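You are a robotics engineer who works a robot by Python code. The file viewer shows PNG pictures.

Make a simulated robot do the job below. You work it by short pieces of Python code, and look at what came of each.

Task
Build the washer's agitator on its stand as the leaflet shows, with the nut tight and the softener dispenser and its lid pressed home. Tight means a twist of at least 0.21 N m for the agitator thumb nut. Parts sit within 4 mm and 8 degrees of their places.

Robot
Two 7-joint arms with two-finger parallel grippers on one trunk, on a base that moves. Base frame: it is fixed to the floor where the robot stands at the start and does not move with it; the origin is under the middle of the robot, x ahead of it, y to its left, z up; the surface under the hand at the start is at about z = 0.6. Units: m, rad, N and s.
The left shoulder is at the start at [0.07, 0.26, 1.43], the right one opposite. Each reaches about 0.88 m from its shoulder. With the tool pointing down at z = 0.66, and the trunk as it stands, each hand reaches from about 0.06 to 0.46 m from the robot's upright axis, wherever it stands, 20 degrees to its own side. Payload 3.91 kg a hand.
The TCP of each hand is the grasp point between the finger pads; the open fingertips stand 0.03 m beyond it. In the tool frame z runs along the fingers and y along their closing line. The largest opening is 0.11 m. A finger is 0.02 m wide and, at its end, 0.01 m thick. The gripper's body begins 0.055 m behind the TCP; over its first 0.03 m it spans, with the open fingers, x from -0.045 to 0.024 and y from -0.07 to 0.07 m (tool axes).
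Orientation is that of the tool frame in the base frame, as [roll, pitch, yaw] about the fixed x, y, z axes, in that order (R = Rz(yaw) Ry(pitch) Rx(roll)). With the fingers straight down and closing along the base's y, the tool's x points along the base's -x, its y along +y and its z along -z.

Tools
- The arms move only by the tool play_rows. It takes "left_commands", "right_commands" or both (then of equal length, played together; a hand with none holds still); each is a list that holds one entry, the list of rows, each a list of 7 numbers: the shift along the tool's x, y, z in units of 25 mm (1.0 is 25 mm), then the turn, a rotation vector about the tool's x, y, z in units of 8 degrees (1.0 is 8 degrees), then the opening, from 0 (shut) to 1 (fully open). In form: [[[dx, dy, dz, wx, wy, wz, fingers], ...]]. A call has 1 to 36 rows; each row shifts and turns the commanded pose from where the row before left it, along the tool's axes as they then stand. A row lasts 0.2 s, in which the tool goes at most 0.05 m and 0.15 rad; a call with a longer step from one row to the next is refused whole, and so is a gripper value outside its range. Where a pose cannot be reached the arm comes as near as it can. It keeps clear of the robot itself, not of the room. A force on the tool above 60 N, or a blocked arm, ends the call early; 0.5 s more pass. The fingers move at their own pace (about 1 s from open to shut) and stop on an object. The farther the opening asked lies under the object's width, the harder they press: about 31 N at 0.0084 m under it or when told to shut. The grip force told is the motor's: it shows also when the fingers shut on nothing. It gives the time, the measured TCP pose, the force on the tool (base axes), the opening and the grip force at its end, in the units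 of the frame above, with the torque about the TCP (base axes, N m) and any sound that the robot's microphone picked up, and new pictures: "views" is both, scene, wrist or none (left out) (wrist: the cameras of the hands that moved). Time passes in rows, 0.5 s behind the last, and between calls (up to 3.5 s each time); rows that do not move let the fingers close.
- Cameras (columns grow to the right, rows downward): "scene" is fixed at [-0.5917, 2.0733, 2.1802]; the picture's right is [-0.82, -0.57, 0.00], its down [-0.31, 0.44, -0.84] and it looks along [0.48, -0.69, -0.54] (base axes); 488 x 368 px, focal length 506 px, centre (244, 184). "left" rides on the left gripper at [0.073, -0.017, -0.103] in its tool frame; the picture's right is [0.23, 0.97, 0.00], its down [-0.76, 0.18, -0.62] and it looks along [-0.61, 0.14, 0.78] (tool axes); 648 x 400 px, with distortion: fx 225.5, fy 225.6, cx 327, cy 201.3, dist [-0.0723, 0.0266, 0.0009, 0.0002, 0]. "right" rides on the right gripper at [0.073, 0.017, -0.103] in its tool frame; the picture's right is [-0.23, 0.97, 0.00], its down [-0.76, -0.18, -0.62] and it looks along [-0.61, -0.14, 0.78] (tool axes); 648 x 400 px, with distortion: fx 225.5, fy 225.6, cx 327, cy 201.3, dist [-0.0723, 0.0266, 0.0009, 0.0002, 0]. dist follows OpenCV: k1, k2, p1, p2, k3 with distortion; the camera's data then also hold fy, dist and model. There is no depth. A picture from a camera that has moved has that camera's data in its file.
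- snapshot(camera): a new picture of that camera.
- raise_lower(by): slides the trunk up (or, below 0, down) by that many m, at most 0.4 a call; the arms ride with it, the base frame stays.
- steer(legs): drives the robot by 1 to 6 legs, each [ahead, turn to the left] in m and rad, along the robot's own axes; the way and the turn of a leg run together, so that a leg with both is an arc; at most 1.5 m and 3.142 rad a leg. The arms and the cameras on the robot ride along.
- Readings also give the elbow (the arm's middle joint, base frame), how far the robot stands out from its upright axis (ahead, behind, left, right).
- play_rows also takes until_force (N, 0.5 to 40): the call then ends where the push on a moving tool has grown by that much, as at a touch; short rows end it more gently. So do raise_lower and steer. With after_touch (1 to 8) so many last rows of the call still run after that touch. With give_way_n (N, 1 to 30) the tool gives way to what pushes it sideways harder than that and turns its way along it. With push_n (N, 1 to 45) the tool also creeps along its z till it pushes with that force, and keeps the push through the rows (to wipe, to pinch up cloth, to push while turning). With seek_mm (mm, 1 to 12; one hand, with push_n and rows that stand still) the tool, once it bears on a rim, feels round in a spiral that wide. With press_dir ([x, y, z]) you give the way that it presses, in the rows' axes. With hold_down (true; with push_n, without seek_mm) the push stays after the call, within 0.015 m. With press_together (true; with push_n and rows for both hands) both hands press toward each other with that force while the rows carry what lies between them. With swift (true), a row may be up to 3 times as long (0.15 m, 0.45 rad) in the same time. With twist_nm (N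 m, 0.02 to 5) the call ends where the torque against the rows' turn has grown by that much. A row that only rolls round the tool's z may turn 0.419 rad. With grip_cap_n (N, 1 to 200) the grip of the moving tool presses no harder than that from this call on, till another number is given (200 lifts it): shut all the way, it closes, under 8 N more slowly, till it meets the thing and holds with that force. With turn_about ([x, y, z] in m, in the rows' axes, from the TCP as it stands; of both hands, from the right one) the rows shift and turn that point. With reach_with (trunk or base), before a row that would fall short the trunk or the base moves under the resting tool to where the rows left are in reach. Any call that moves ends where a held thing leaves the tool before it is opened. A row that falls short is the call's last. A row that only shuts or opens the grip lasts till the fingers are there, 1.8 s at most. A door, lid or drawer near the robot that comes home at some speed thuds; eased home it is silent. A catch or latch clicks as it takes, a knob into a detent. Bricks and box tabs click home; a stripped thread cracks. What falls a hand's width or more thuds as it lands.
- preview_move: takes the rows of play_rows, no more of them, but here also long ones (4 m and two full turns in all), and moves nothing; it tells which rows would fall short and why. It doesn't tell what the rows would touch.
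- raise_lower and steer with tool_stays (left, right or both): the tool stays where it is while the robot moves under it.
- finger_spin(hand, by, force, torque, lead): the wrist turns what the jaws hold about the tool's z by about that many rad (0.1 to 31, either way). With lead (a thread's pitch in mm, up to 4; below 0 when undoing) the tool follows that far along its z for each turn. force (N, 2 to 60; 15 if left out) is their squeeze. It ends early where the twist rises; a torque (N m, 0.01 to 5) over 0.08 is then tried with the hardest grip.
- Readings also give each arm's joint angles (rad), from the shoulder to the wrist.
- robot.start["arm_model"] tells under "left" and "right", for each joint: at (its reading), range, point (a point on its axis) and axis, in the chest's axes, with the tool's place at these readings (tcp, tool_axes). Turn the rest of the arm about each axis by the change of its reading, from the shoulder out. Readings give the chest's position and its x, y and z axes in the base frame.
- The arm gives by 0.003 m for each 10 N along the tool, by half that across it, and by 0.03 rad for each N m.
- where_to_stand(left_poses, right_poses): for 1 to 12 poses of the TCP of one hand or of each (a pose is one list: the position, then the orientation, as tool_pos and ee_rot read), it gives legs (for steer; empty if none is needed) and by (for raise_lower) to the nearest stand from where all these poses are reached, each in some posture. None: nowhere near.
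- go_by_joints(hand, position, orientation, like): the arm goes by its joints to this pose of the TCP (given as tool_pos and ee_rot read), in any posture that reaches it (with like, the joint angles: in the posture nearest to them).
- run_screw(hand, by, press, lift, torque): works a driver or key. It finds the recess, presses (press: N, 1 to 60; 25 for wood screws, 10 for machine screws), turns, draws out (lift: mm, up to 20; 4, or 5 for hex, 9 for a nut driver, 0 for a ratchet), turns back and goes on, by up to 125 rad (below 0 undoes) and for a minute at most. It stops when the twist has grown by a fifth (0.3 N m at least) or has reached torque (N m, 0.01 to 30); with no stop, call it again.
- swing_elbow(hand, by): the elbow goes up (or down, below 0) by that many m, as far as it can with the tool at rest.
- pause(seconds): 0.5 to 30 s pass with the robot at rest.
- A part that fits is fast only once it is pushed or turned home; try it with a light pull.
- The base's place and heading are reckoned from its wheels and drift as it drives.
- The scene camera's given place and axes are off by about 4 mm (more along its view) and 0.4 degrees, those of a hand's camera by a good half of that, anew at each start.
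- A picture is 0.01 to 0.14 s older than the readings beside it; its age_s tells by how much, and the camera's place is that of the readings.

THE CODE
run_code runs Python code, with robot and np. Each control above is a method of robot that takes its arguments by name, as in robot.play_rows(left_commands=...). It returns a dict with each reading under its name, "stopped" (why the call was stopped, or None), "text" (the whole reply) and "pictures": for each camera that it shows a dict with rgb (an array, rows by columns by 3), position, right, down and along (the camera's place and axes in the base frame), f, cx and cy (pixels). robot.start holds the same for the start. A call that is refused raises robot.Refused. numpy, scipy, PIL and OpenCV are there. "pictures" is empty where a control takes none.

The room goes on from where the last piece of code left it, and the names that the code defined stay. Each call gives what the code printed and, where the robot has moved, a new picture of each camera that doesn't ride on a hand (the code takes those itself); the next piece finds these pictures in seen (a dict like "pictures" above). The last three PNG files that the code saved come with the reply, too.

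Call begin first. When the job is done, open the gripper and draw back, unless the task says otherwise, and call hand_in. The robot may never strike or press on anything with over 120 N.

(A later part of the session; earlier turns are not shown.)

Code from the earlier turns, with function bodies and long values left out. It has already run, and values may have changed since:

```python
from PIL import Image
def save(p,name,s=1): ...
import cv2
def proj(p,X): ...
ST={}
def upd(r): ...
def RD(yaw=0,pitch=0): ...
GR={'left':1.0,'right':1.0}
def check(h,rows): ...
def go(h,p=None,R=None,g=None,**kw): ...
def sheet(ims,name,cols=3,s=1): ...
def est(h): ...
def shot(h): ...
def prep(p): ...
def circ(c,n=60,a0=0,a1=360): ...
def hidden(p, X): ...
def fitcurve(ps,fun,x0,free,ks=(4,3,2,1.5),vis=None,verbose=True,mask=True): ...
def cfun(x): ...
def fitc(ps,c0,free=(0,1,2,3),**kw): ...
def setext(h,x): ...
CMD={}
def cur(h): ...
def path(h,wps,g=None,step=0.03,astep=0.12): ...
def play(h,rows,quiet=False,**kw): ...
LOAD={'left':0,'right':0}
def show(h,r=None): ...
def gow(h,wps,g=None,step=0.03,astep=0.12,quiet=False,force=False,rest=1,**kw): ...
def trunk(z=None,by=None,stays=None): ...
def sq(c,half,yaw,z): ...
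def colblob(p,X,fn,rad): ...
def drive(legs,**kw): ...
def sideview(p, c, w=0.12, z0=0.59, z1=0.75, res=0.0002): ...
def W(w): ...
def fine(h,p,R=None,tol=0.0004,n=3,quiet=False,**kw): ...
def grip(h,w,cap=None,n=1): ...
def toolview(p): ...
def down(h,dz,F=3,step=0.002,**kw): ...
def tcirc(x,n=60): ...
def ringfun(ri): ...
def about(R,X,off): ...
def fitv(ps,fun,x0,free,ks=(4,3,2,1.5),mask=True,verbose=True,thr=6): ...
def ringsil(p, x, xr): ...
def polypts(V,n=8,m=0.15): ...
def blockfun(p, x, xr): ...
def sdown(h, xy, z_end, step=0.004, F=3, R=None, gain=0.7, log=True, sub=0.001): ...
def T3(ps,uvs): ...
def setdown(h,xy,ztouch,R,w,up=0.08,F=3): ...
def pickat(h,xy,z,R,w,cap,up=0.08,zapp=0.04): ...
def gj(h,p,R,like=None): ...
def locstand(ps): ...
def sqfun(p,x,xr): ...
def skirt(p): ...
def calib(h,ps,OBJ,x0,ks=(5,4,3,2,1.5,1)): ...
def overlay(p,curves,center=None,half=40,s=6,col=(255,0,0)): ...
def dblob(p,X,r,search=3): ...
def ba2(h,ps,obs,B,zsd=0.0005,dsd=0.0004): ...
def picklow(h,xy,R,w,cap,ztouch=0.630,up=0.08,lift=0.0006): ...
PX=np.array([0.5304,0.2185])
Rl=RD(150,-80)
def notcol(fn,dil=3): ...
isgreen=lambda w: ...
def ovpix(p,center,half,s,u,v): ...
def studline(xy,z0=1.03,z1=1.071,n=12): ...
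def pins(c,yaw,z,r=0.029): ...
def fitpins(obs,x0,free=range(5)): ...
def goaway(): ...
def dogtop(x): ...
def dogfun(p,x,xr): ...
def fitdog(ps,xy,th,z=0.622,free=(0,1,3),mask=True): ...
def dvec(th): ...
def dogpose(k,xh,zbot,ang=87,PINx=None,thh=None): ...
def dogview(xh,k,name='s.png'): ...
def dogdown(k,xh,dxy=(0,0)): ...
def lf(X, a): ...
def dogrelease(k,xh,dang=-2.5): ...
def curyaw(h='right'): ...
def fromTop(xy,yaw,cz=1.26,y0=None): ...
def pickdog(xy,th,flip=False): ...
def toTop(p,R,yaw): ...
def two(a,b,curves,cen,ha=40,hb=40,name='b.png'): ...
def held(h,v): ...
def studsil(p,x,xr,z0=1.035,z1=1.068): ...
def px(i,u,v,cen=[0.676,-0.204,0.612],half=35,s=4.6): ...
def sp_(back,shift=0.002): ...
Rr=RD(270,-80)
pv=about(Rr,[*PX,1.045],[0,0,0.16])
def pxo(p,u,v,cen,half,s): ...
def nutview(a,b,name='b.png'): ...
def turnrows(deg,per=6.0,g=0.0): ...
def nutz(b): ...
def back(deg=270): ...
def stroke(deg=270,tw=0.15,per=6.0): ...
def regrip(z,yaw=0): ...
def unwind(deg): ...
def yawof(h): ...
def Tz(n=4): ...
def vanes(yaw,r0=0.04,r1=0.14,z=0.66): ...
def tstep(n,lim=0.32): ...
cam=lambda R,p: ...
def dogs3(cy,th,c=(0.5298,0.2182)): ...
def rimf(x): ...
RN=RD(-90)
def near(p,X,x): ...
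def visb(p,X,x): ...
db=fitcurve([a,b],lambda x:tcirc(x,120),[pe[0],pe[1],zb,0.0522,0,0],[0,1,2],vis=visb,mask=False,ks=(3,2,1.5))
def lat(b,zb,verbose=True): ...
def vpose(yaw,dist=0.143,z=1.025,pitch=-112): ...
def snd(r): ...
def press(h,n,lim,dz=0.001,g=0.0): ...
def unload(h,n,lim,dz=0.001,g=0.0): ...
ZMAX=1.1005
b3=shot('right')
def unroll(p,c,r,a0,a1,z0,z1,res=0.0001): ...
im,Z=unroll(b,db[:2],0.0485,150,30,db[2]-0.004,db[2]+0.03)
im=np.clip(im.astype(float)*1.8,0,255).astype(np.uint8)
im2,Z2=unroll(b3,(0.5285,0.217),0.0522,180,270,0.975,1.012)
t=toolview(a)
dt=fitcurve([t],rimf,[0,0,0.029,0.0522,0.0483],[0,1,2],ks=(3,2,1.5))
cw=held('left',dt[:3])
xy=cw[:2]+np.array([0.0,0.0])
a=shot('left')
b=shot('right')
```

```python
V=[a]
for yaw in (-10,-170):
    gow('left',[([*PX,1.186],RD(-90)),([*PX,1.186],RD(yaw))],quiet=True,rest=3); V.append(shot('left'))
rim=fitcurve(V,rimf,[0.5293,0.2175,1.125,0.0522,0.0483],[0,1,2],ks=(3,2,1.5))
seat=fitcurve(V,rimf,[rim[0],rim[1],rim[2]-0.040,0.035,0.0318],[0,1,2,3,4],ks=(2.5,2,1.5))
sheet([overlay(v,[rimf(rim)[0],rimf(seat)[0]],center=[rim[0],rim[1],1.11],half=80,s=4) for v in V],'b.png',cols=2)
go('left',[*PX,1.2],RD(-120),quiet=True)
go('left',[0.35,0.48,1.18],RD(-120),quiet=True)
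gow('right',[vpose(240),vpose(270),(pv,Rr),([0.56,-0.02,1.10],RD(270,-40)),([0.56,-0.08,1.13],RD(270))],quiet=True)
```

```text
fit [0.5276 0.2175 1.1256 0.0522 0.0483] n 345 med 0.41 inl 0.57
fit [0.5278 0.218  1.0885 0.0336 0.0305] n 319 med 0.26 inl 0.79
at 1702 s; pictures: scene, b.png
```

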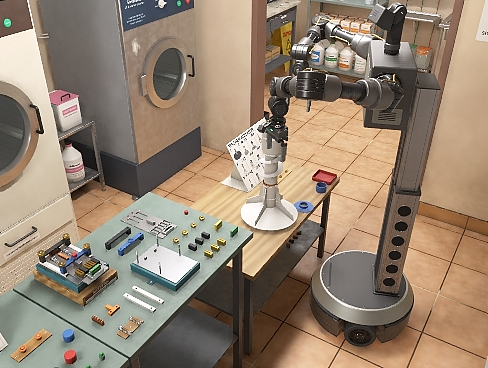

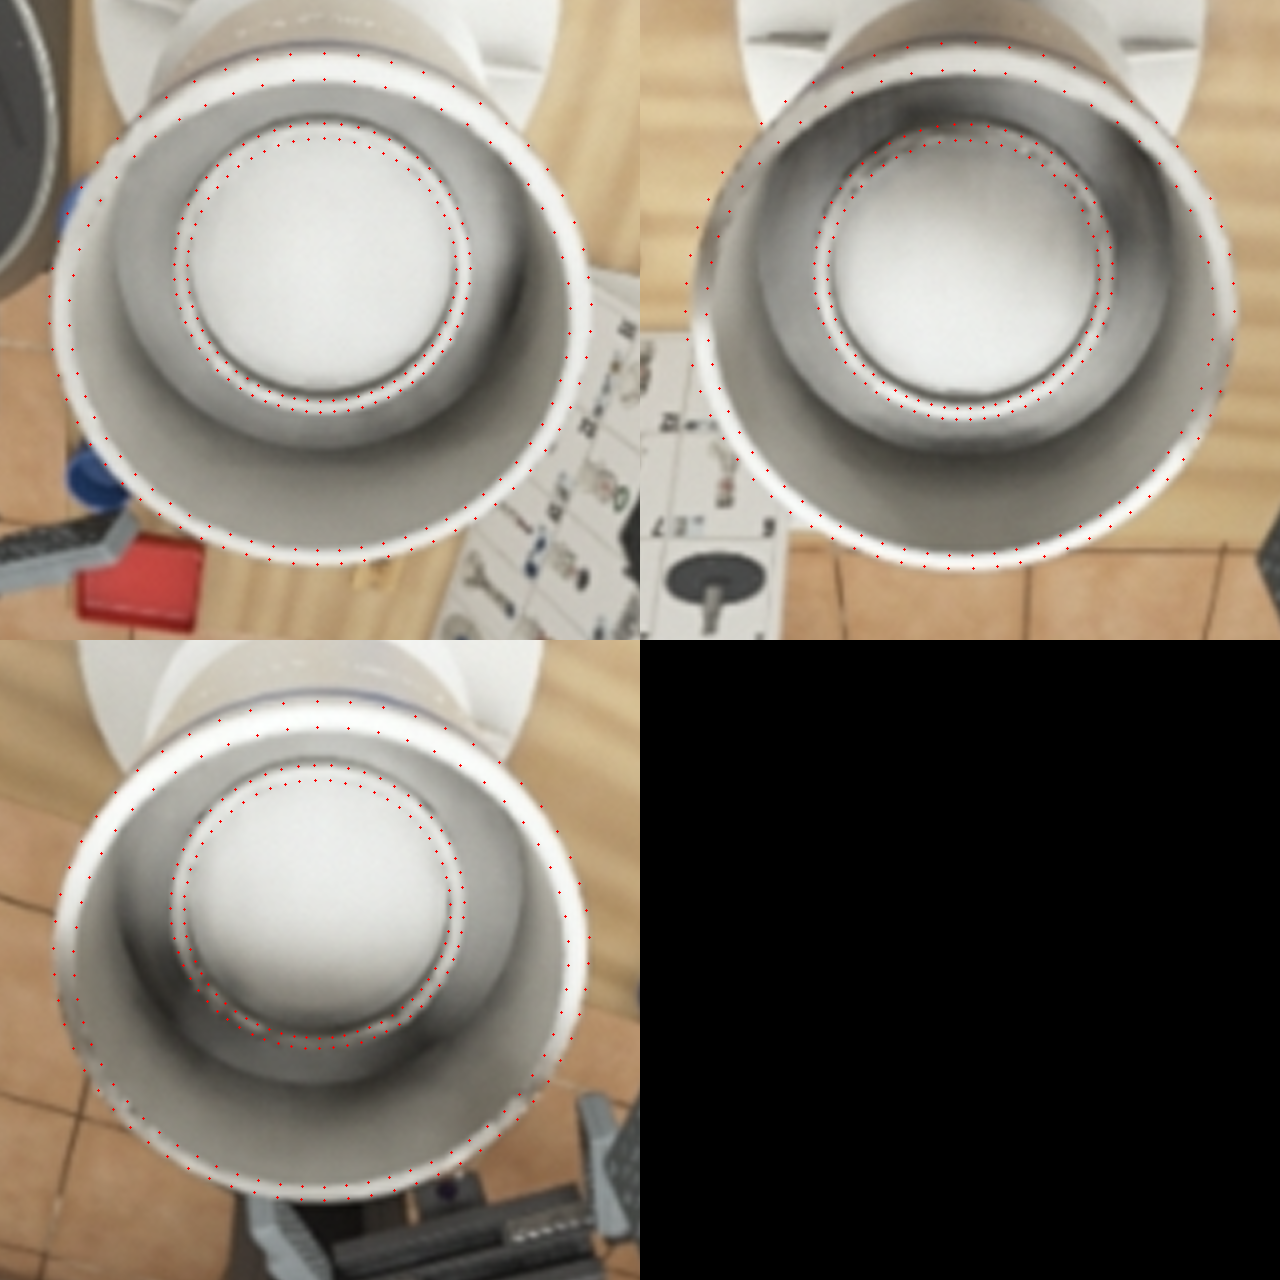

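```python
gow('right',[([0.53,-0.10,1.10],RD(200)),([0.46,-0.15,0.95],RD(120))],quiet=True)
trunk(1.26,stays='right'); show('left')
V=[]
for yaw in (150,90):
    go('right',[0.4188,-0.158,0.71],RD(yaw),g=1.0,quiet=True,rest=3); V.append(shot('right'))
cu=fitcurve(V,rimf,[0.4188,-0.158,0.64,0.030,0.027],[0,1,2,3,4],ks=(4,3,2,1.5))
sheet([overlay(v,[rimf(cu)[0],circ([cu[0],cu[1],0.6,cu[3]])],half=64,s=5) for v in V],'b.png',cols=2)
```

```text
trunk: None ['right hand out of reach, approached as far as the arm can: row 1']
chest z 1.2951
left p=[0.3493 0.4804 1.0523] rpy=[  -0.1    0.1 -120.1] F=[0.1, -0.3, 0.1] T=[-0.03, -0.01, -0.02] w=0.1100 gf=0.0
fit [ 0.4182 -0.158   0.6418  0.0299  0.0271] n 210 med 0.34 inl 0.69
at 1715 s; pictures: scene, b.png
```

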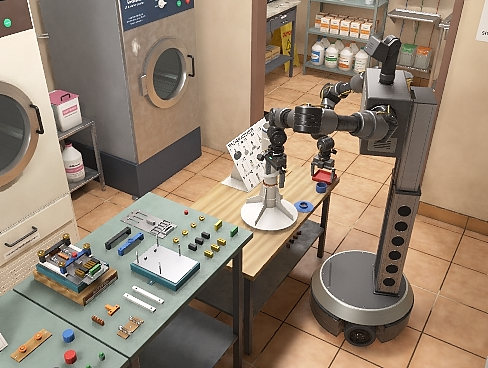

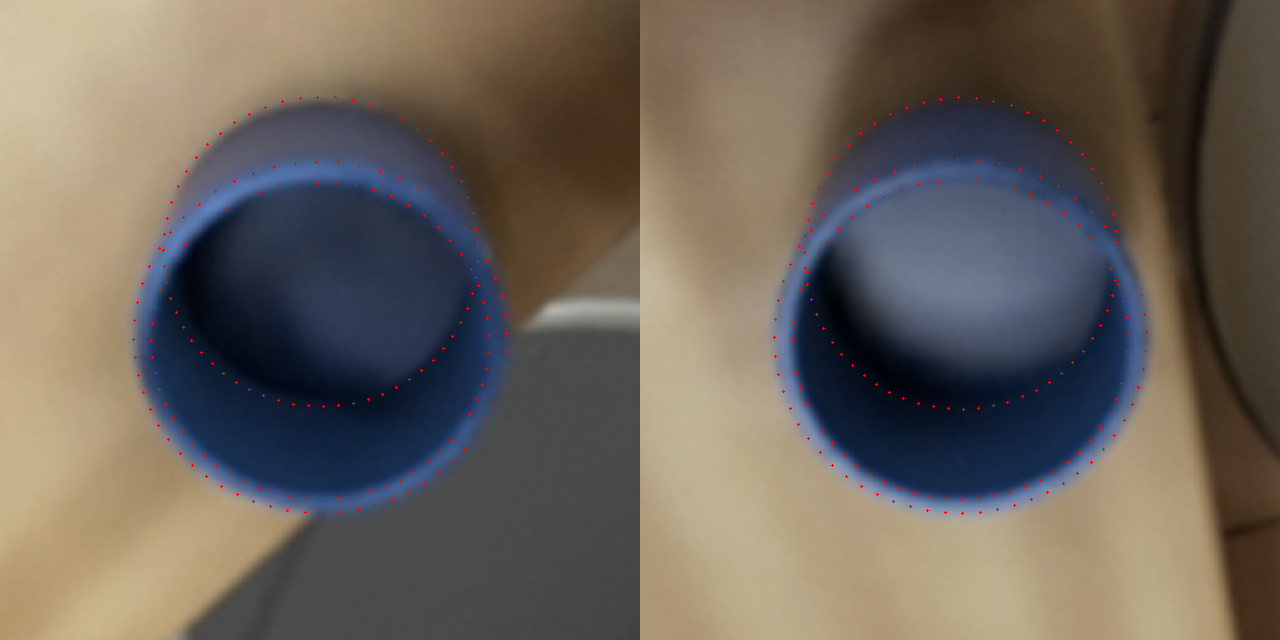

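```python
zg=pickat('right',(0.4182,-0.158),0.658,RD(90),0.076,20,up=0.08)
a=shot('right'); t=toolview(a); zt=0.6418-zg
ct=fitcurve([t],rimf,[0,0,zt,0.0299,0.0271],[0,1],ks=(3,2,1.5)); print(zg)
Image.fromarray(overlay(t,[rimf(ct)[0],circ([ct[0],ct[1],zt-0.0418,0.0299])],half=80,s=5)).save('b.png')
```

```text
right p=[ 0.4182 -0.158   0.6581] rpy=[-0.1 -0.  90. ] F=[-0.1, 0.1, -0.5] T=[0.03, -0.02, -0.04] w=0.0761 gf=0.1
right p=[ 0.4178 -0.1588  0.6576] rpy=[ 0.2 -0.3 90.1] F=[-0.4, -0.2, 0.2] T=[-0.02, -0.02, 0.04] w=0.0588 gf=18.3
right p=[ 0.4169 -0.1589  0.7379] rpy=[ 0.2 -0.3 90. ] F=[-0.3, -0.5, -0.2] T=[-0.05, 0.01, 0.0] w=0.0588 gf=18.1
fit [ 0.0007  0.     -0.0158  0.0299  0.0271] n 82 med 0.32 inl 0.71
0.6576242116585986
at 1724 s; pictures: scene, b.png
```

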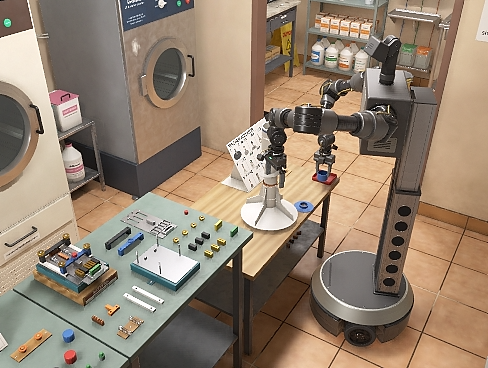

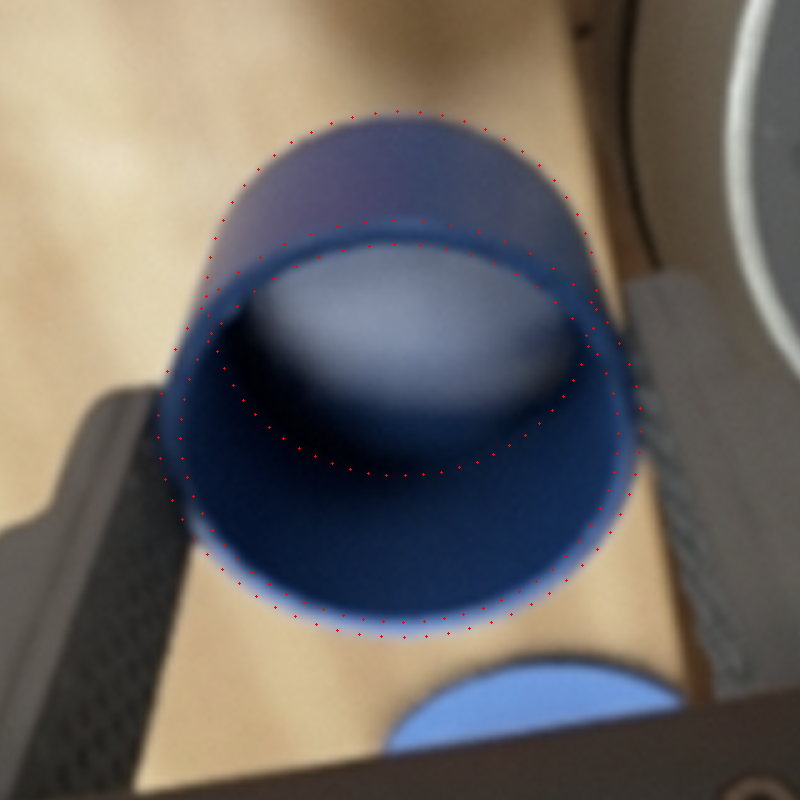

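```python
go('right',[0.48,-0.12,0.90],RD(110),quiet=True)
trunk(1.425)
show('left'); show('right')
pl=about(Rl,[*PX,1.125],[0,0,0.17]); print(pl)
gow('left',[([0.30,0.42,1.15],RD(-210,-20)),(pl,Rl)],quiet=True)
gow('right',[([0.54,-0.05,1.21],RD(130)),([0.5277,0.2178,1.215],RD(150))],quiet=True)
fine('right',[0.5283,0.2175,1.195],RD(150),tol=0.0005)
a=shot('right'); b=shot('left')
hp=held('right',ct[:3]); print(hp)
rim2=fitcurve([a,b],rimf,rim,[0,1,2],ks=(3,2,1.5))
cu2=fitv([a,b],ringsil,[*hp,0.0298,-1,0.0418],[0,1,2],ks=(3,2,1.5),mask=False)
sheet([overlay(a,[rimf(rim2)[0],ringsil(a,cu2,cu2)[0]],center=[*PX,1.14],half=90,s=3.55),overlay(b,[rimf(rim2)[0],ringsil(b,cu2,cu2)[0]],center=[*PX,1.14],half=70,s=4.55)],'b.png',cols=2)
```

```text
chest z 1.4263
left p=[0.3497 0.4805 1.1811] rpy=[  -0.1    0.1 -120.1] F=[0.4, 0.6, 0.6] T=[0.05, 0.01, 0.0] w=0.1100 gf=0.1
right p=[ 0.4805 -0.1193  1.0278] rpy=[  0.3   0.1 110. ] F=[-0.2, 0.5, 0.6] T=[-0.02, 0.0, 0.01] w=0.0588 gf=18.1
[0.3854 0.3022 1.1545]
right p=[0.5274 0.2181 1.1945] rpy=[  0.2  -0.5 150.1] F=[-0.5, 0.8, 0.1] T=[-0.02, -0.01, 0.02] w=0.0588 gf=18.2
[0.5266 0.2185 1.1787]
fit [0.5278 0.2172 1.1273 0.0522 0.0483] n 152 med 0.31 inl 0.76
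fit [ 0.5253  0.2193  1.1764  0.0298 -1.      0.0418] n 93 med 0.19 inl 0.75
at 1740 s; pictures: scene, b.png
```

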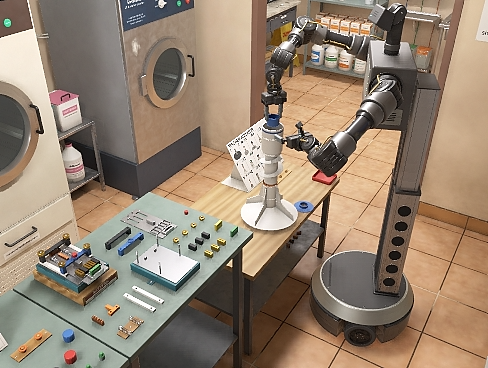

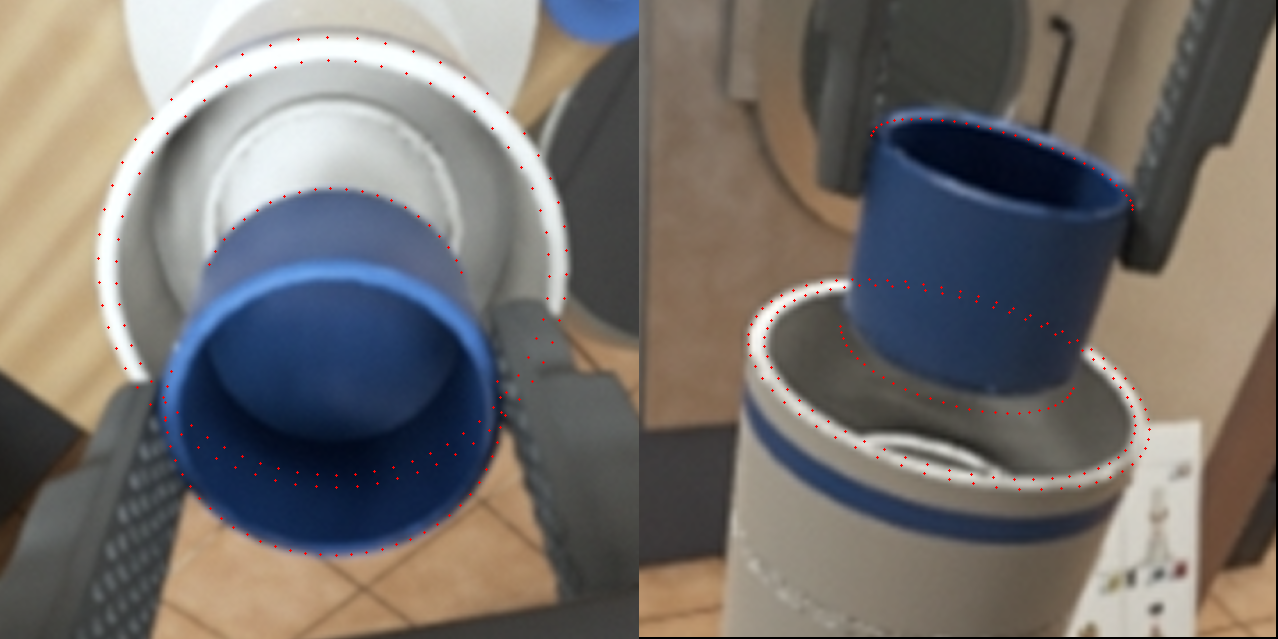

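```python
cu2=fitcurve([a,b],rimf,[*hp,0.0298,0.0271],[0,1,2],ks=(2,1.5,1.2))
def nearv(p,X,x): return ((X[:,:2]-x[:2])@(p['position'][:2]-x[:2]))/np.linalg.norm(p['position'][:2]-x[:2])>0.014
cb=fitcurve([a,b],lambda x:tcirc(x,120),[cu2[0],cu2[1],cu2[2]-0.041,0.0296,0,0],[0,1,2],vis=nearv,ks=(3,2,1.5),mask=False)
sx=fitcurve([a],rimf,[rim2[0],rim2[1],1.0895,0.0336,0.0305],[0,1],ks=(2,1.5),vis=lambda p,X,x:((X[:,:2]-x[:2])@np.array([0.866,-0.5]))>-0.005)
sheet([overlay(p,[rimf(cu2)[0],tcirc(cb,120)[0],rimf(sx)[0]],center=[*PX,1.14],half=h,s=320/h) for p,h in ((a,80),(b,64))],'b.png',cols=2)
```

```text
fit [0.5267 0.2183 1.1786 0.0298 0.0271] n 194 med 0.39 inl 0.59
fit [0.5262 0.2186 1.1379 0.0296 0.     0.    ] n 83 med 0.1 inl 0.86
fit [0.5282 0.217  1.0895 0.0336 0.0305] n 54 med 0.2 inl 0.7
at 1740 s; pictures: b.png
```

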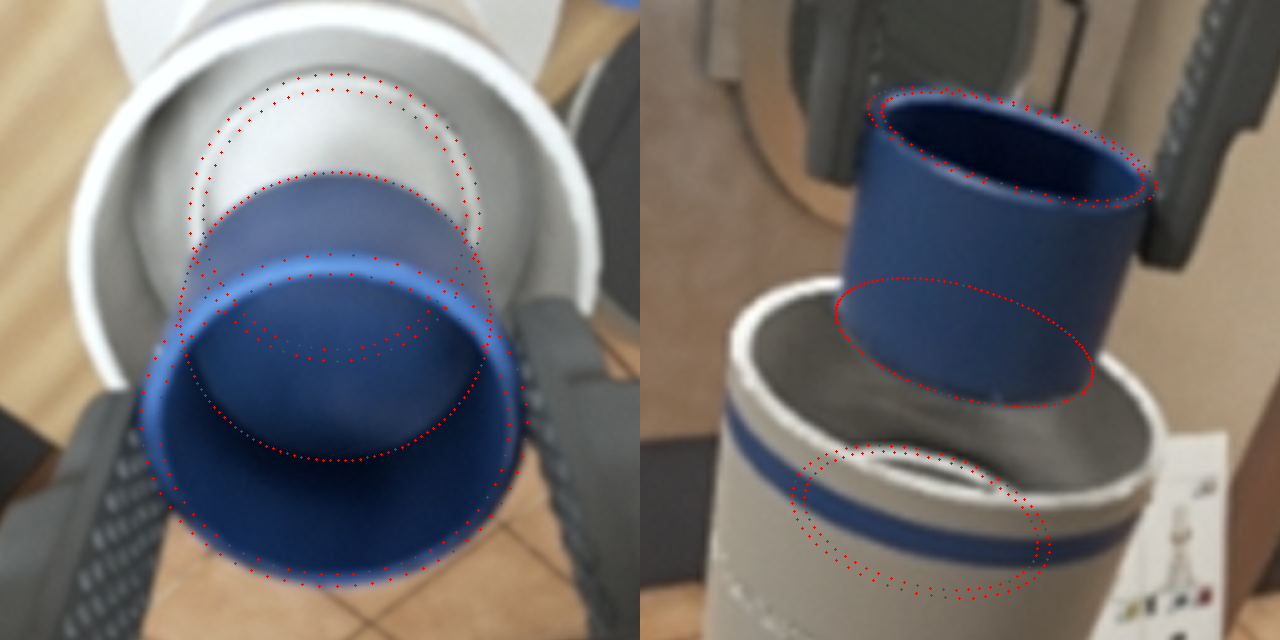

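```python
tg=(0.5289,0.2170)
fine('right',[*tg,1.185],RD(150),tol=0.0005)
r=sdown('right',tg,1.151,step=0.005,F=2,R=RD(150),sub=0.0015)
a=shot('right'); b=shot('left'); pe=est('right')[0]
cu3=fitcurve([a,b],rimf,[*held('right',ct[:3]),0.0298,0.0271],[0,1,2],ks=(2,1.5,1.2))
rim3=fitcurve([a,b],rimf,rim2,[0,1,2],ks=(2,1.5,1.2))
sheet([overlay(p,[rimf(cu3)[0],rimf(rim3)[0]],center=[*PX,1.12],half=h,s=320/h) for p,h in ((a,100),(b,64))],'b.png',cols=2)
```

```text
right p=[0.5289 0.2174 1.1849] rpy=[ -0.    0.2 150.1] F=[0.7, -1.2, -1.0] T=[0.0, 0.0, 0.0] w=0.0588 gf=18.0
[  -0.9   -1.6 1178.8] [   0.3   -0.1 1175.2] [  -0.7    0.3 1170. ] [  -0.5    0.8 1164.5] [   0.3   -0.6 1159.9] [   0.3   -0.3 1155.2] [   0.2    0.  1150.9] 
right p=[0.5291 0.217  1.1509] rpy=[  0.5  -0.  149.6] F=[0.1, -0.2, -0.1] T=[0.03, -0.01, -0.02] w=0.0588 gf=17.9
fit [0.5281 0.2175 1.1335 0.0298 0.0271] n 213 med 0.38 inl 0.62
fit [0.528  0.2171 1.1275 0.0522 0.0483] n 156 med 0.4 inl 0.63
at 1749 s; pictures: scene, b.png
```

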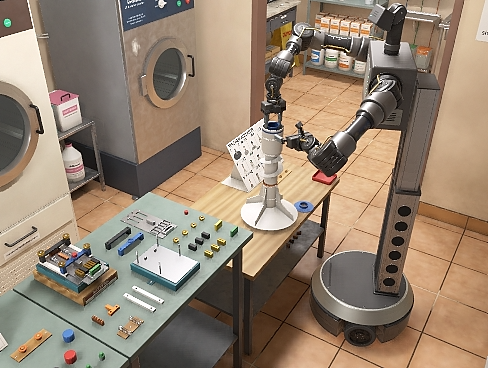

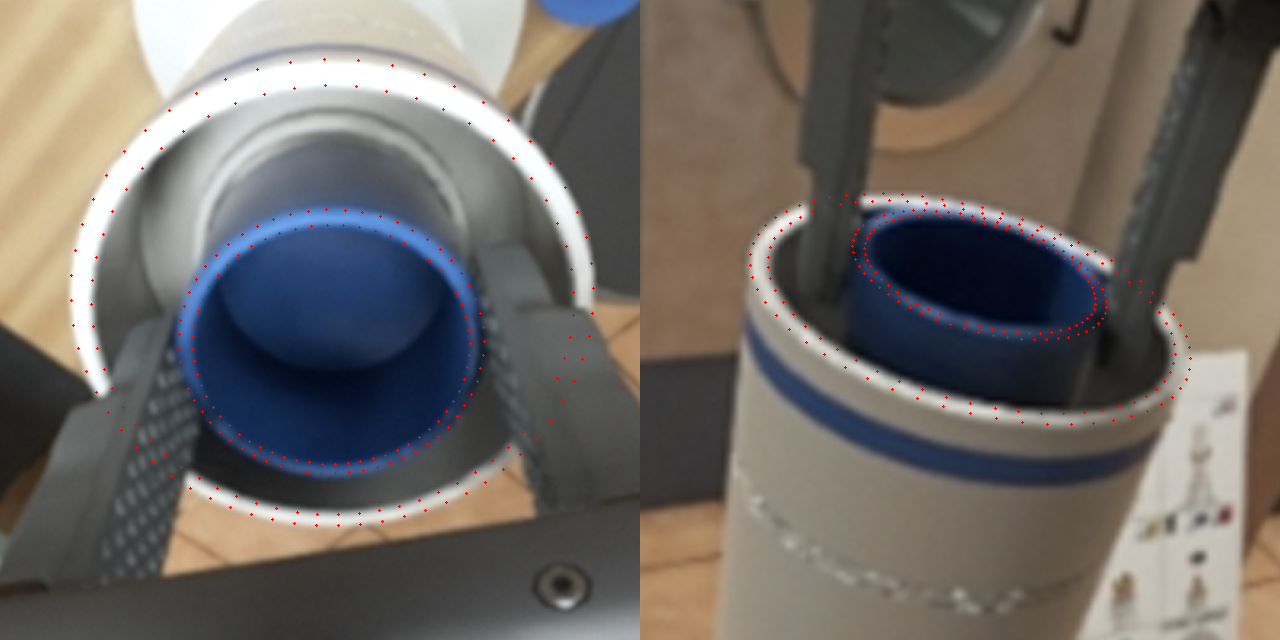

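```python
r=sdown('right',tg,1.134,step=0.0015,F=2.5,R=RD(150),sub=0.0006)
a=shot('right'); b=shot('left')
cu3=fitcurve([a,b],rimf,[*held('right',ct[:3]),0.0298,0.0271],[0,1,2],ks=(2,1.5,1.2))
sheet([overlay(p,[rimf(cu3)[0][:1]],center=[*PX,1.12],half=h,s=320/h) for p,h in ((a,100),(b,64))],'b.png',cols=2)
```

```text
[   0.2   -0.1 1149.4] [  -1.4    0.5 1147.9] [   0.5   -0.2 1146.4] [   0.3   -0.6 1144.4] [  -0.    -0.5 1142.2] [  -0.     0.8 1141.4] [  -0.2   -0.9 1140.6] [   0.5    0.1 1138.4] right p=[0.5295 0.2177 1.139 ] rpy=[  0.1  -0.2 149.8] F=[-0.1, 0.6, 1.0] T=[0.02, 0.04, -0.02] w=0.0588 gf=17.5 STOP:stopped in row 3 (right hand): the force on the tool changed by as much as was asked; the commanded pose now lies on the row's line, as far along as the tool got | stopped in row 3 (right hand): the force on the tool changed by as much as was asked; the commanded pose now lies on the row's line, as far along as the tool got
[   0.6    0.7 1139. ] 
right p=[0.5295 0.2177 1.139 ] rpy=[  0.1  -0.2 149.8] F=[-0.1, 0.6, 1.0] T=[0.02, 0.04, -0.02] w=0.0588 gf=17.5
fit [0.5286 0.218  1.1225 0.0298 0.0271] n 203 med 0.31 inl 0.61
at 1758 s; pictures: scene, b.png
```

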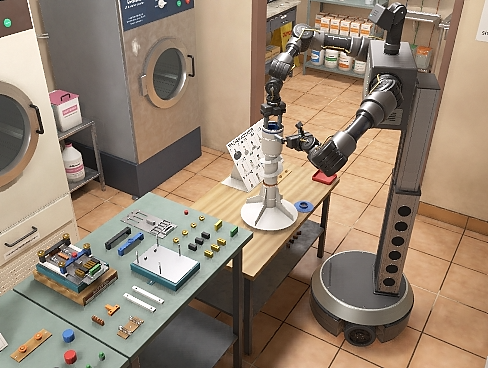

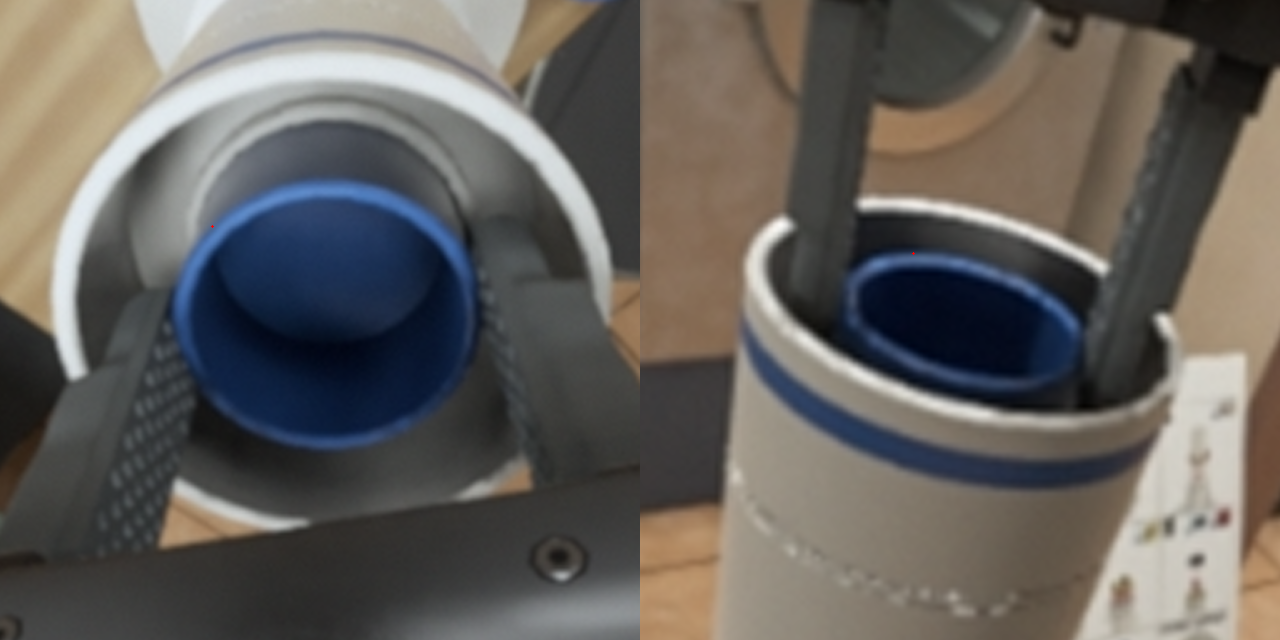

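```python
press('right',5,7)
ZMAX=1.141; unload('right',4,1.5,dz=0.0012)
grip('right',0.066)
for z in (1.15,1.165,1.20):
    r=go('right',[0.5288,0.2176,z],RD(150),step=0.004,until_force=3,rest=0,quiet=True)
    if r['stopped']: break
grip('right',0.11)
a=shot('right'); b=shot('left')
cu4=fitcurve([a,b],rimf,cu3,[0,1,2],ks=(2,1.5,1.2)); rim4=fitcurve([a,b],rimf,rim3,[0,1,2],ks=(2,1.5,1.2))
sheet([overlay(p,[rimf(cu4)[0],rimf(rim4)[0]],center=[*PX,1.12],half=h,s=320/h) for p,h in ((a,80),(b,64))],'b.png',cols=2)
```

```text
[0.5289 0.2182 1.1384] [0.1, -0.2, 3.4] [-0.02, 0.1, 0.01] 0.0588 [] 
[0.5288 0.2181 1.1385] [-0.1, -0.7, 2.9] [-0.05, 0.1, 0.01] 0.0588 [] 
[0.5289 0.2181 1.1385] [-0.2, 0.9, 4.7] [-0.1, 0.09, 0.02] 0.0588 [] 
[0.5291 0.2182 1.1387] [-0.9, -1.5, 7.6] [-0.07, 0.04, -0.01] 0.0588 [] 
[0.5294 0.2172 1.1391] [0.0, -0.2, 5.2] [0.0, 0.04, -0.02] 0.0588 [] 
[0.5292 0.217  1.1392] [1.0, 1.3, 3.1] [0.0, 0.07, -0.05] 0.0588 [] 
[0.5289 0.2175 1.1396] [0.5, -0.6, 1.1] [-0.01, 0.0, 0.0] 0.0588 [] 
right p=[0.5288 0.2177 1.1388] rpy=[  0.1  -0.1 149.8] F=[-0.2, 0.0, 0.1] T=[-0.01, -0.02, -0.01] w=0.0660 gf=0.0
right p=[0.5288 0.2165 1.1996] rpy=[ -0.4   0.1 149.9] F=[-0.6, -0.4, -0.3] T=[0.02, 0.0, 0.0] w=0.1100 gf=0.0
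fit [0.5289 0.217  1.1229 0.0298 0.0271] n 222 med 0.38 inl 0.61
fit [0.5278 0.2171 1.1269 0.0522 0.0483] n 232 med 0.42 inl 0.57
at 1769 s; pictures: scene, b.png
```

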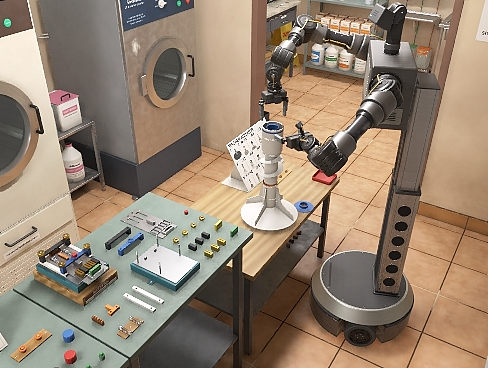

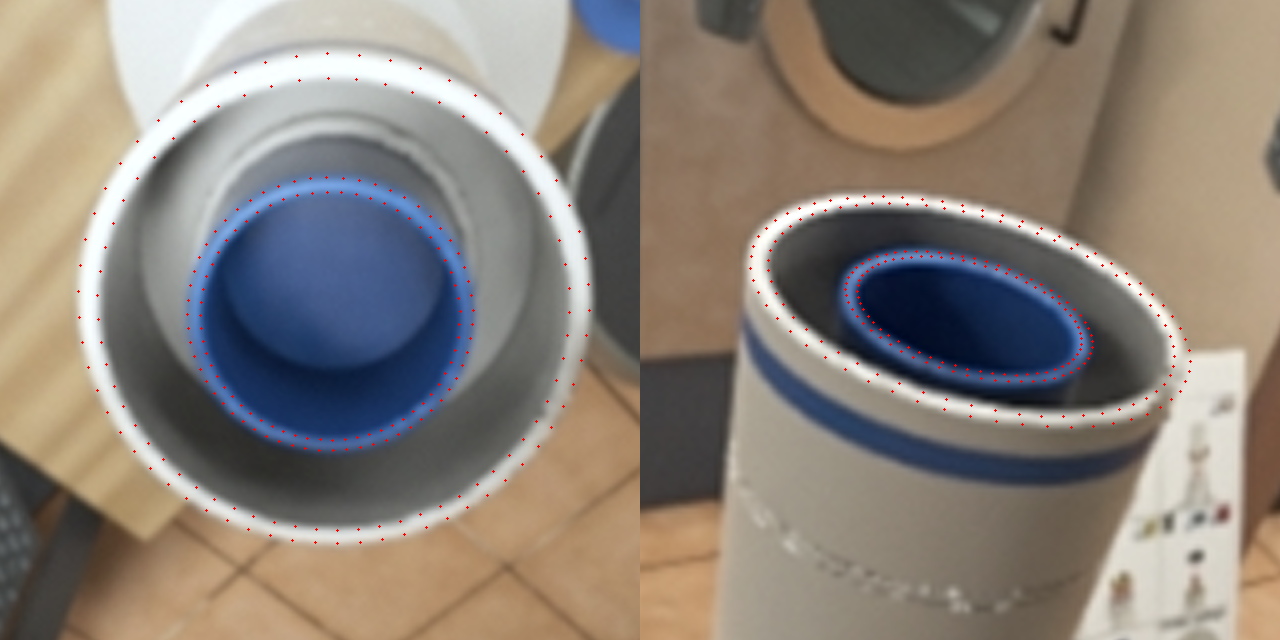

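```python
gow('right',[([0.5288,0.2176,1.215],RD(150)),([0.54,-0.03,1.20],RD(120)),([0.46,-0.06,0.92],RD(75))],quiet=True)
go('left',[0.33,0.36,1.18],None,quiet=True)
trunk(1.28)
show('right')
V=[]
for yaw,p in ((100,[0.415,0.02,0.69]),(57,[0.417,0.04,0.685])):
    go('right',p,RD(yaw),g=W(0.066),quiet=True,rest=4); V.append(shot('right'))
ld=fitv(V,ringsil,[0.419,0.043,0.607,0.054,-1,0.003],[0,1,2,3])
nk=fitcurve(V,rimf,[ld[0],ld[1],0.619,0.0235,0.020],[0,1,2,3,4],ks=(3,2,1.5))
sheet([overlay(v,[ringsil(v,ld,ld)[0],rimf(nk)[0]],center=ld[:3],half=80,s=4) for v in V],'b.png',cols=2)
```

```text
chest z 1.2818
right p=[ 0.4603 -0.0594  0.7756] rpy=[-0.4  0.1 75.1] F=[0.1, -0.3, 0.2] T=[0.0, 0.0, 0.02] w=0.1100 gf=0.1
fit [ 0.4189  0.0418  0.6082  0.0537 -1.      0.003 ] n 91 med 0.12 inl 0.93
fit [0.4191 0.0421 0.6213 0.0239 0.02  ] n 197 med 0.25 inl 0.83
at 1781 s; pictures: scene, b.png
```

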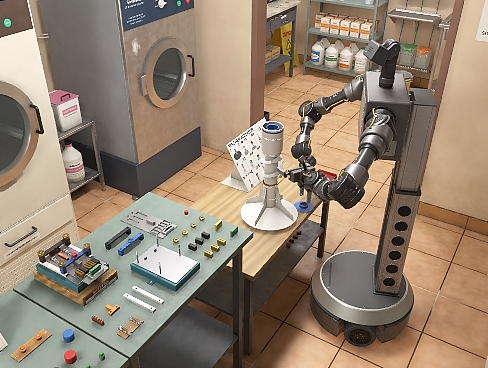

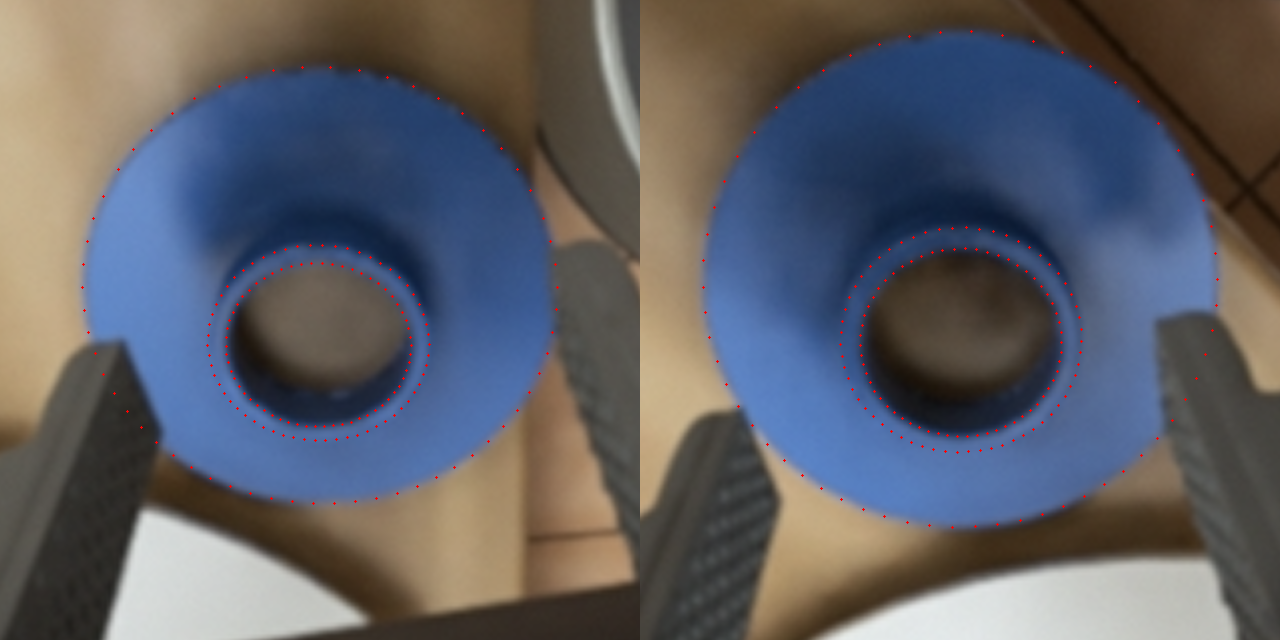

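```python
grip('right',0.062)
zg=picklow('right',(0.4190,0.0420),RD(57),0.062,200,ztouch=0.6395,up=0,lift=0.0005); print(zg)
go('right',cur('right')[0]+[0,0,0.005],None,step=0.002,quiet=True,rest=0)
go('right',cur('right')[0]+[-0.003,-0.025,0.003],None,step=0.006,quiet=True,rest=0)
go('right',cur('right')[0]+[0.0,-0.02,0.08],None,step=0.015,rest=2)
a=shot('right'); t=toolview(a); zt=0.6213-zg
lt=fitcurve([t],rimf,[0,0,zt,0.0239,0.020],[0,1],ks=(3,2,1.5)); lp=fitv([t],ringsil,[0,0,zt-0.0125,0.0537,-1,0.003],[0,1])
Image.fromarray(overlay(t,[rimf(lt)[0],ringsil(t,lp,lp)[0]],half=100,s=4)).save('b.png')
```

```text
right p=[0.4168 0.0398 0.6845] rpy=[ 0.3 -0.  57.2] F=[-0.5, 0.2, 0.5] T=[0.01, 0.04, 0.03] w=0.0616 gf=0.1
right p=[0.4187 0.0432 0.6372] rpy=[-0.1  0.3 57.3] F=[-0.8, -0.5, 1.1] T=[-0.02, 0.05, 0.0] w=0.0616 gf=0.1
right p=[0.42   0.0424 0.6374] rpy=[-0.2 -0.2 56.6] F=[0.7, 0.4, 0.8] T=[0.01, -0.03, 0.02] w=0.0467 gf=31.0
0.6373831849952929
right p=[ 0.4162 -0.002   0.7264] rpy=[-0.2 -0.2 56.6] F=[0.6, -0.9, -0.2] T=[0.02, -0.01, -0.01] w=0.0467 gf=31.8
fit [ 0.      0.0001 -0.0161  0.0239  0.02  ] n 93 med 0.19 inl 0.68
fit [ 0.      0.0005 -0.0286  0.0537 -1.      0.003 ] n 32 med 0.27 inl 0.91
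at 1797 s; pictures: scene, b.png
```

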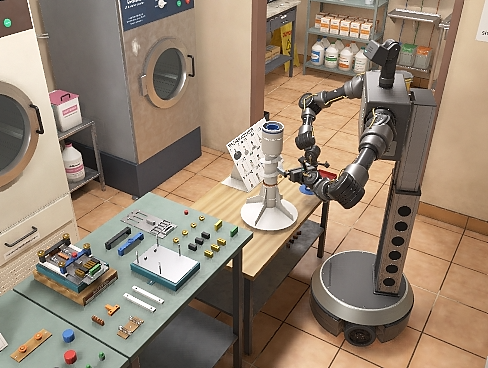

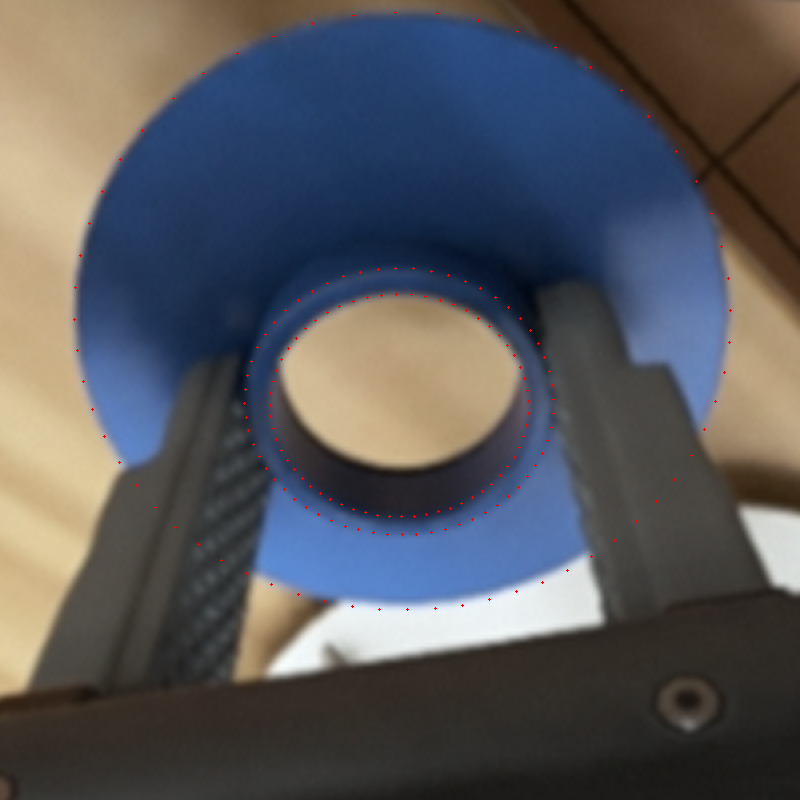

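```python
go('right',[0.47,-0.08,0.90],RD(90),quiet=True)
trunk(1.425)
def lpose(yaw=150,dist=0.16,z=1.10,pitch=-112):
    d=np.array([np.cos(np.radians(yaw)),np.sin(np.radians(yaw))]); return np.r_[PX+dist*d,z],RD(yaw,pitch)
show('left')
print(check('left',path('left',[(pl,Rl),lpose()],None,0.1,0.4)))
gow('right',[([0.54,-0.05,1.22],RD(130)),([0.528,0.2172,1.22],RD(150))],quiet=True)
gow('left',[(pl,Rl),lpose()],quiet=True,rest=3)
fine('right',[0.528,0.2172,1.215],RD(150),tol=0.0006)
a=shot('right'); b=shot('left')
Image.fromarray(sideview(b,[0.528,0.2172],w=0.15,z0=1.09,z1=1.22,res=0.00015)).save('b.png'); save(a,'a.png',2)
```

```text
chest z 1.4275
left p=[0.3284 0.3594 1.179 ] rpy=[  1.5  80.1 151.3] F=[0.7, -0.2, -0.5] T=[-0.04, -0.01, 0.02] w=0.1100 gf=0.1
(True, 'every row is in reach')
right p=[0.5283 0.2175 1.215 ] rpy=[  0.1  -0.2 149.9] F=[-0.2, 0.2, -0.5] T=[0.01, -0.01, -0.03] w=0.0467 gf=31.1
at 1808 s; pictures: scene, b.png, a.png
```

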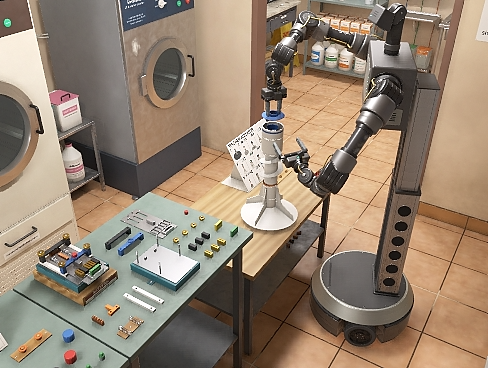

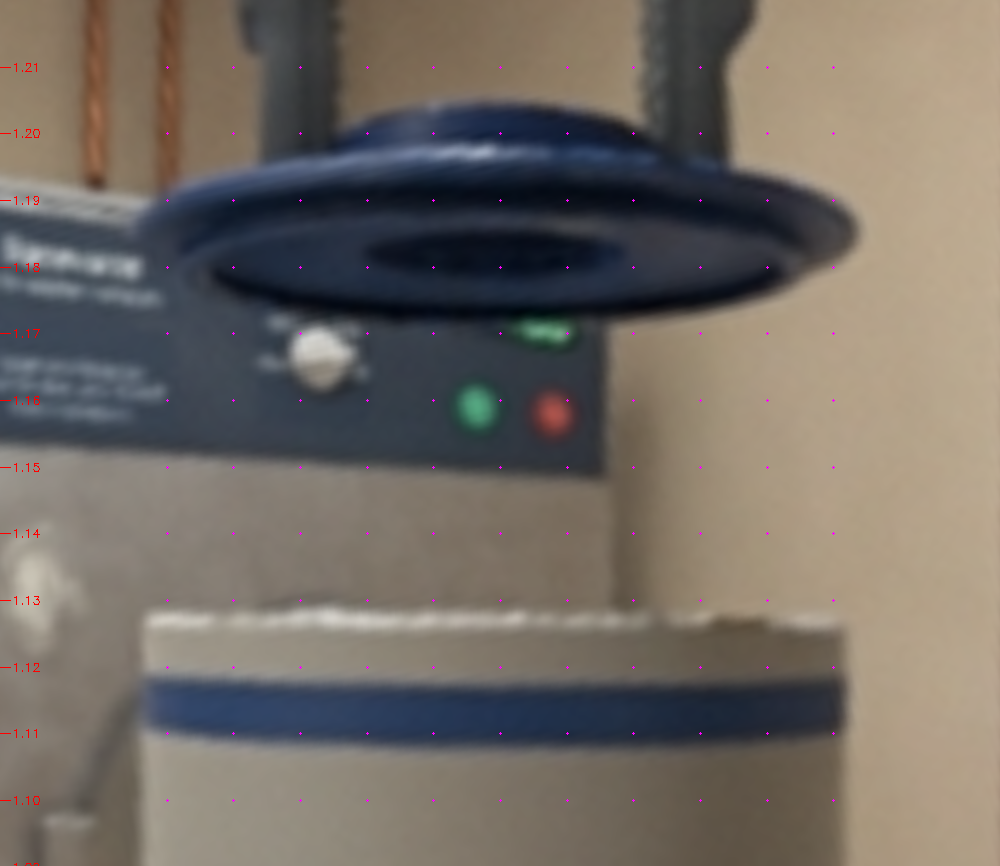

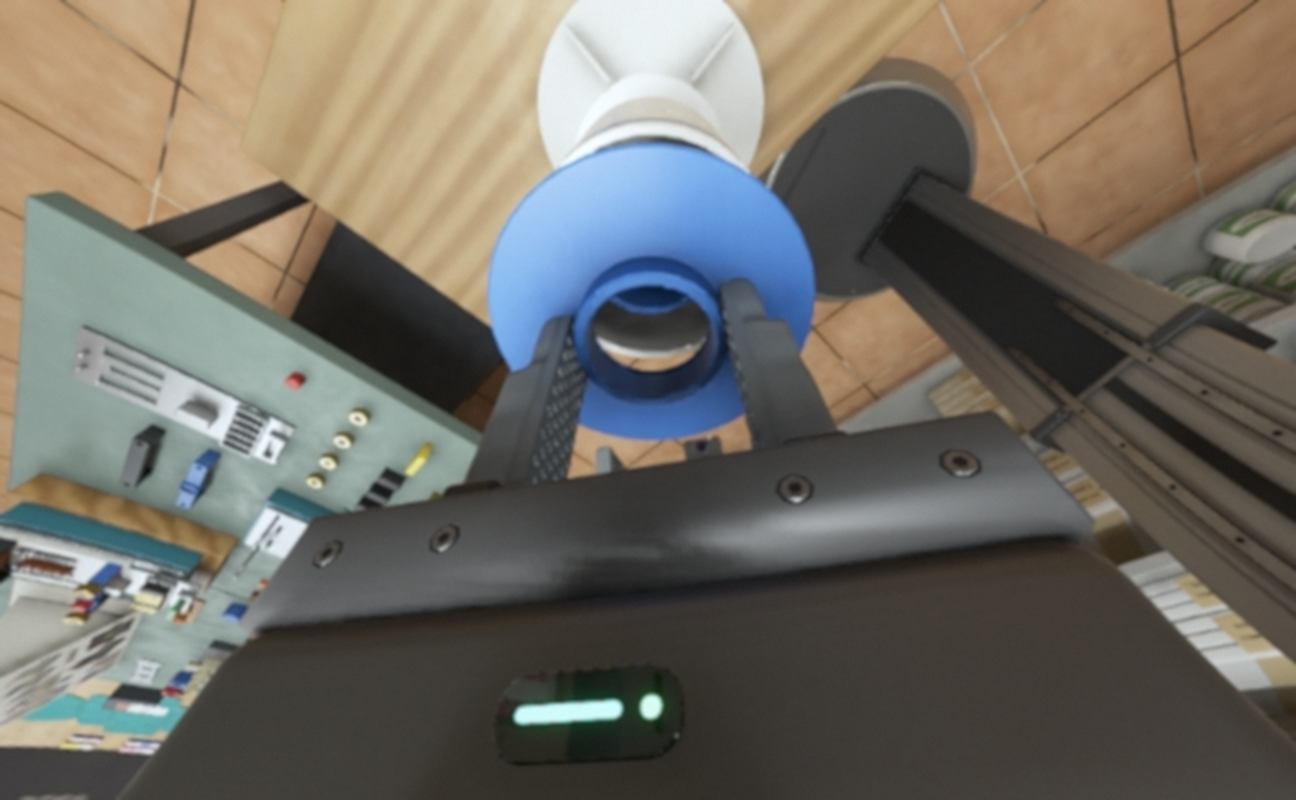

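```python
tg=(0.5280,0.2172)
r=sdown('right',tg,1.170,step=0.008,F=2,R=RD(150),sub=0.002)
b1=shot('left'); p1=est('right')[0]
for y in (95,105,195,205): print(y,check('left',path('left',[lpose(yy) for yy in np.linspace(150,y,5)[1:]],None,0.1,0.4)))
Image.fromarray(sideview(b1,[0.528,0.2172],w=0.13,z0=1.10,z1=1.16,res=0.0001)).save('b.png')
```

```text
[  -0.5   -1.1 1208. ] [  -0.1   -0.  1199.5] [  -0.6   -0.1 1191.9] [  -1.     0.  1183.5] [   0.8    0.1 1176.6] [   0.4    0.7 1170.1] 
right p=[0.5284 0.2179 1.1701] rpy=[  0.   -0.  150.2] F=[0.1, -0.3, 0.4] T=[-0.02, -0.01, 0.0] w=0.0467 gf=30.7
95 (False, 'left hand would fall short: row 4 (row 4: joint 6 at its end (1 is at the shoulder); short by 0.008 m and 0.052 rad; the last pose is in reach with the trunk moved by -0.15 m; with reach_with the robot looks for a place from which the rows are in reach)')
105 (True, 'every row is in reach')
195 (False, 'left hand would fall short: row 4 (row 4: joint 5, 7 at its end (1 is at the shoulder); short by 0.016 m and 0.105 rad; another posture of the arm reaches the last pose; with reach_with the robot looks for a place from which the rows are in reach)')
205 (False, 'left hand would fall short: row 3, 4 (row 3: joint 5, 7 at its end (1 is at the shoulder); short by 0.006 m and 0.035 rad; another posture of the arm reaches the last pose; with reach_with the robot looks for a place from which the rows are in reach)')
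at 1816 s; pictures: scene, b.png
```

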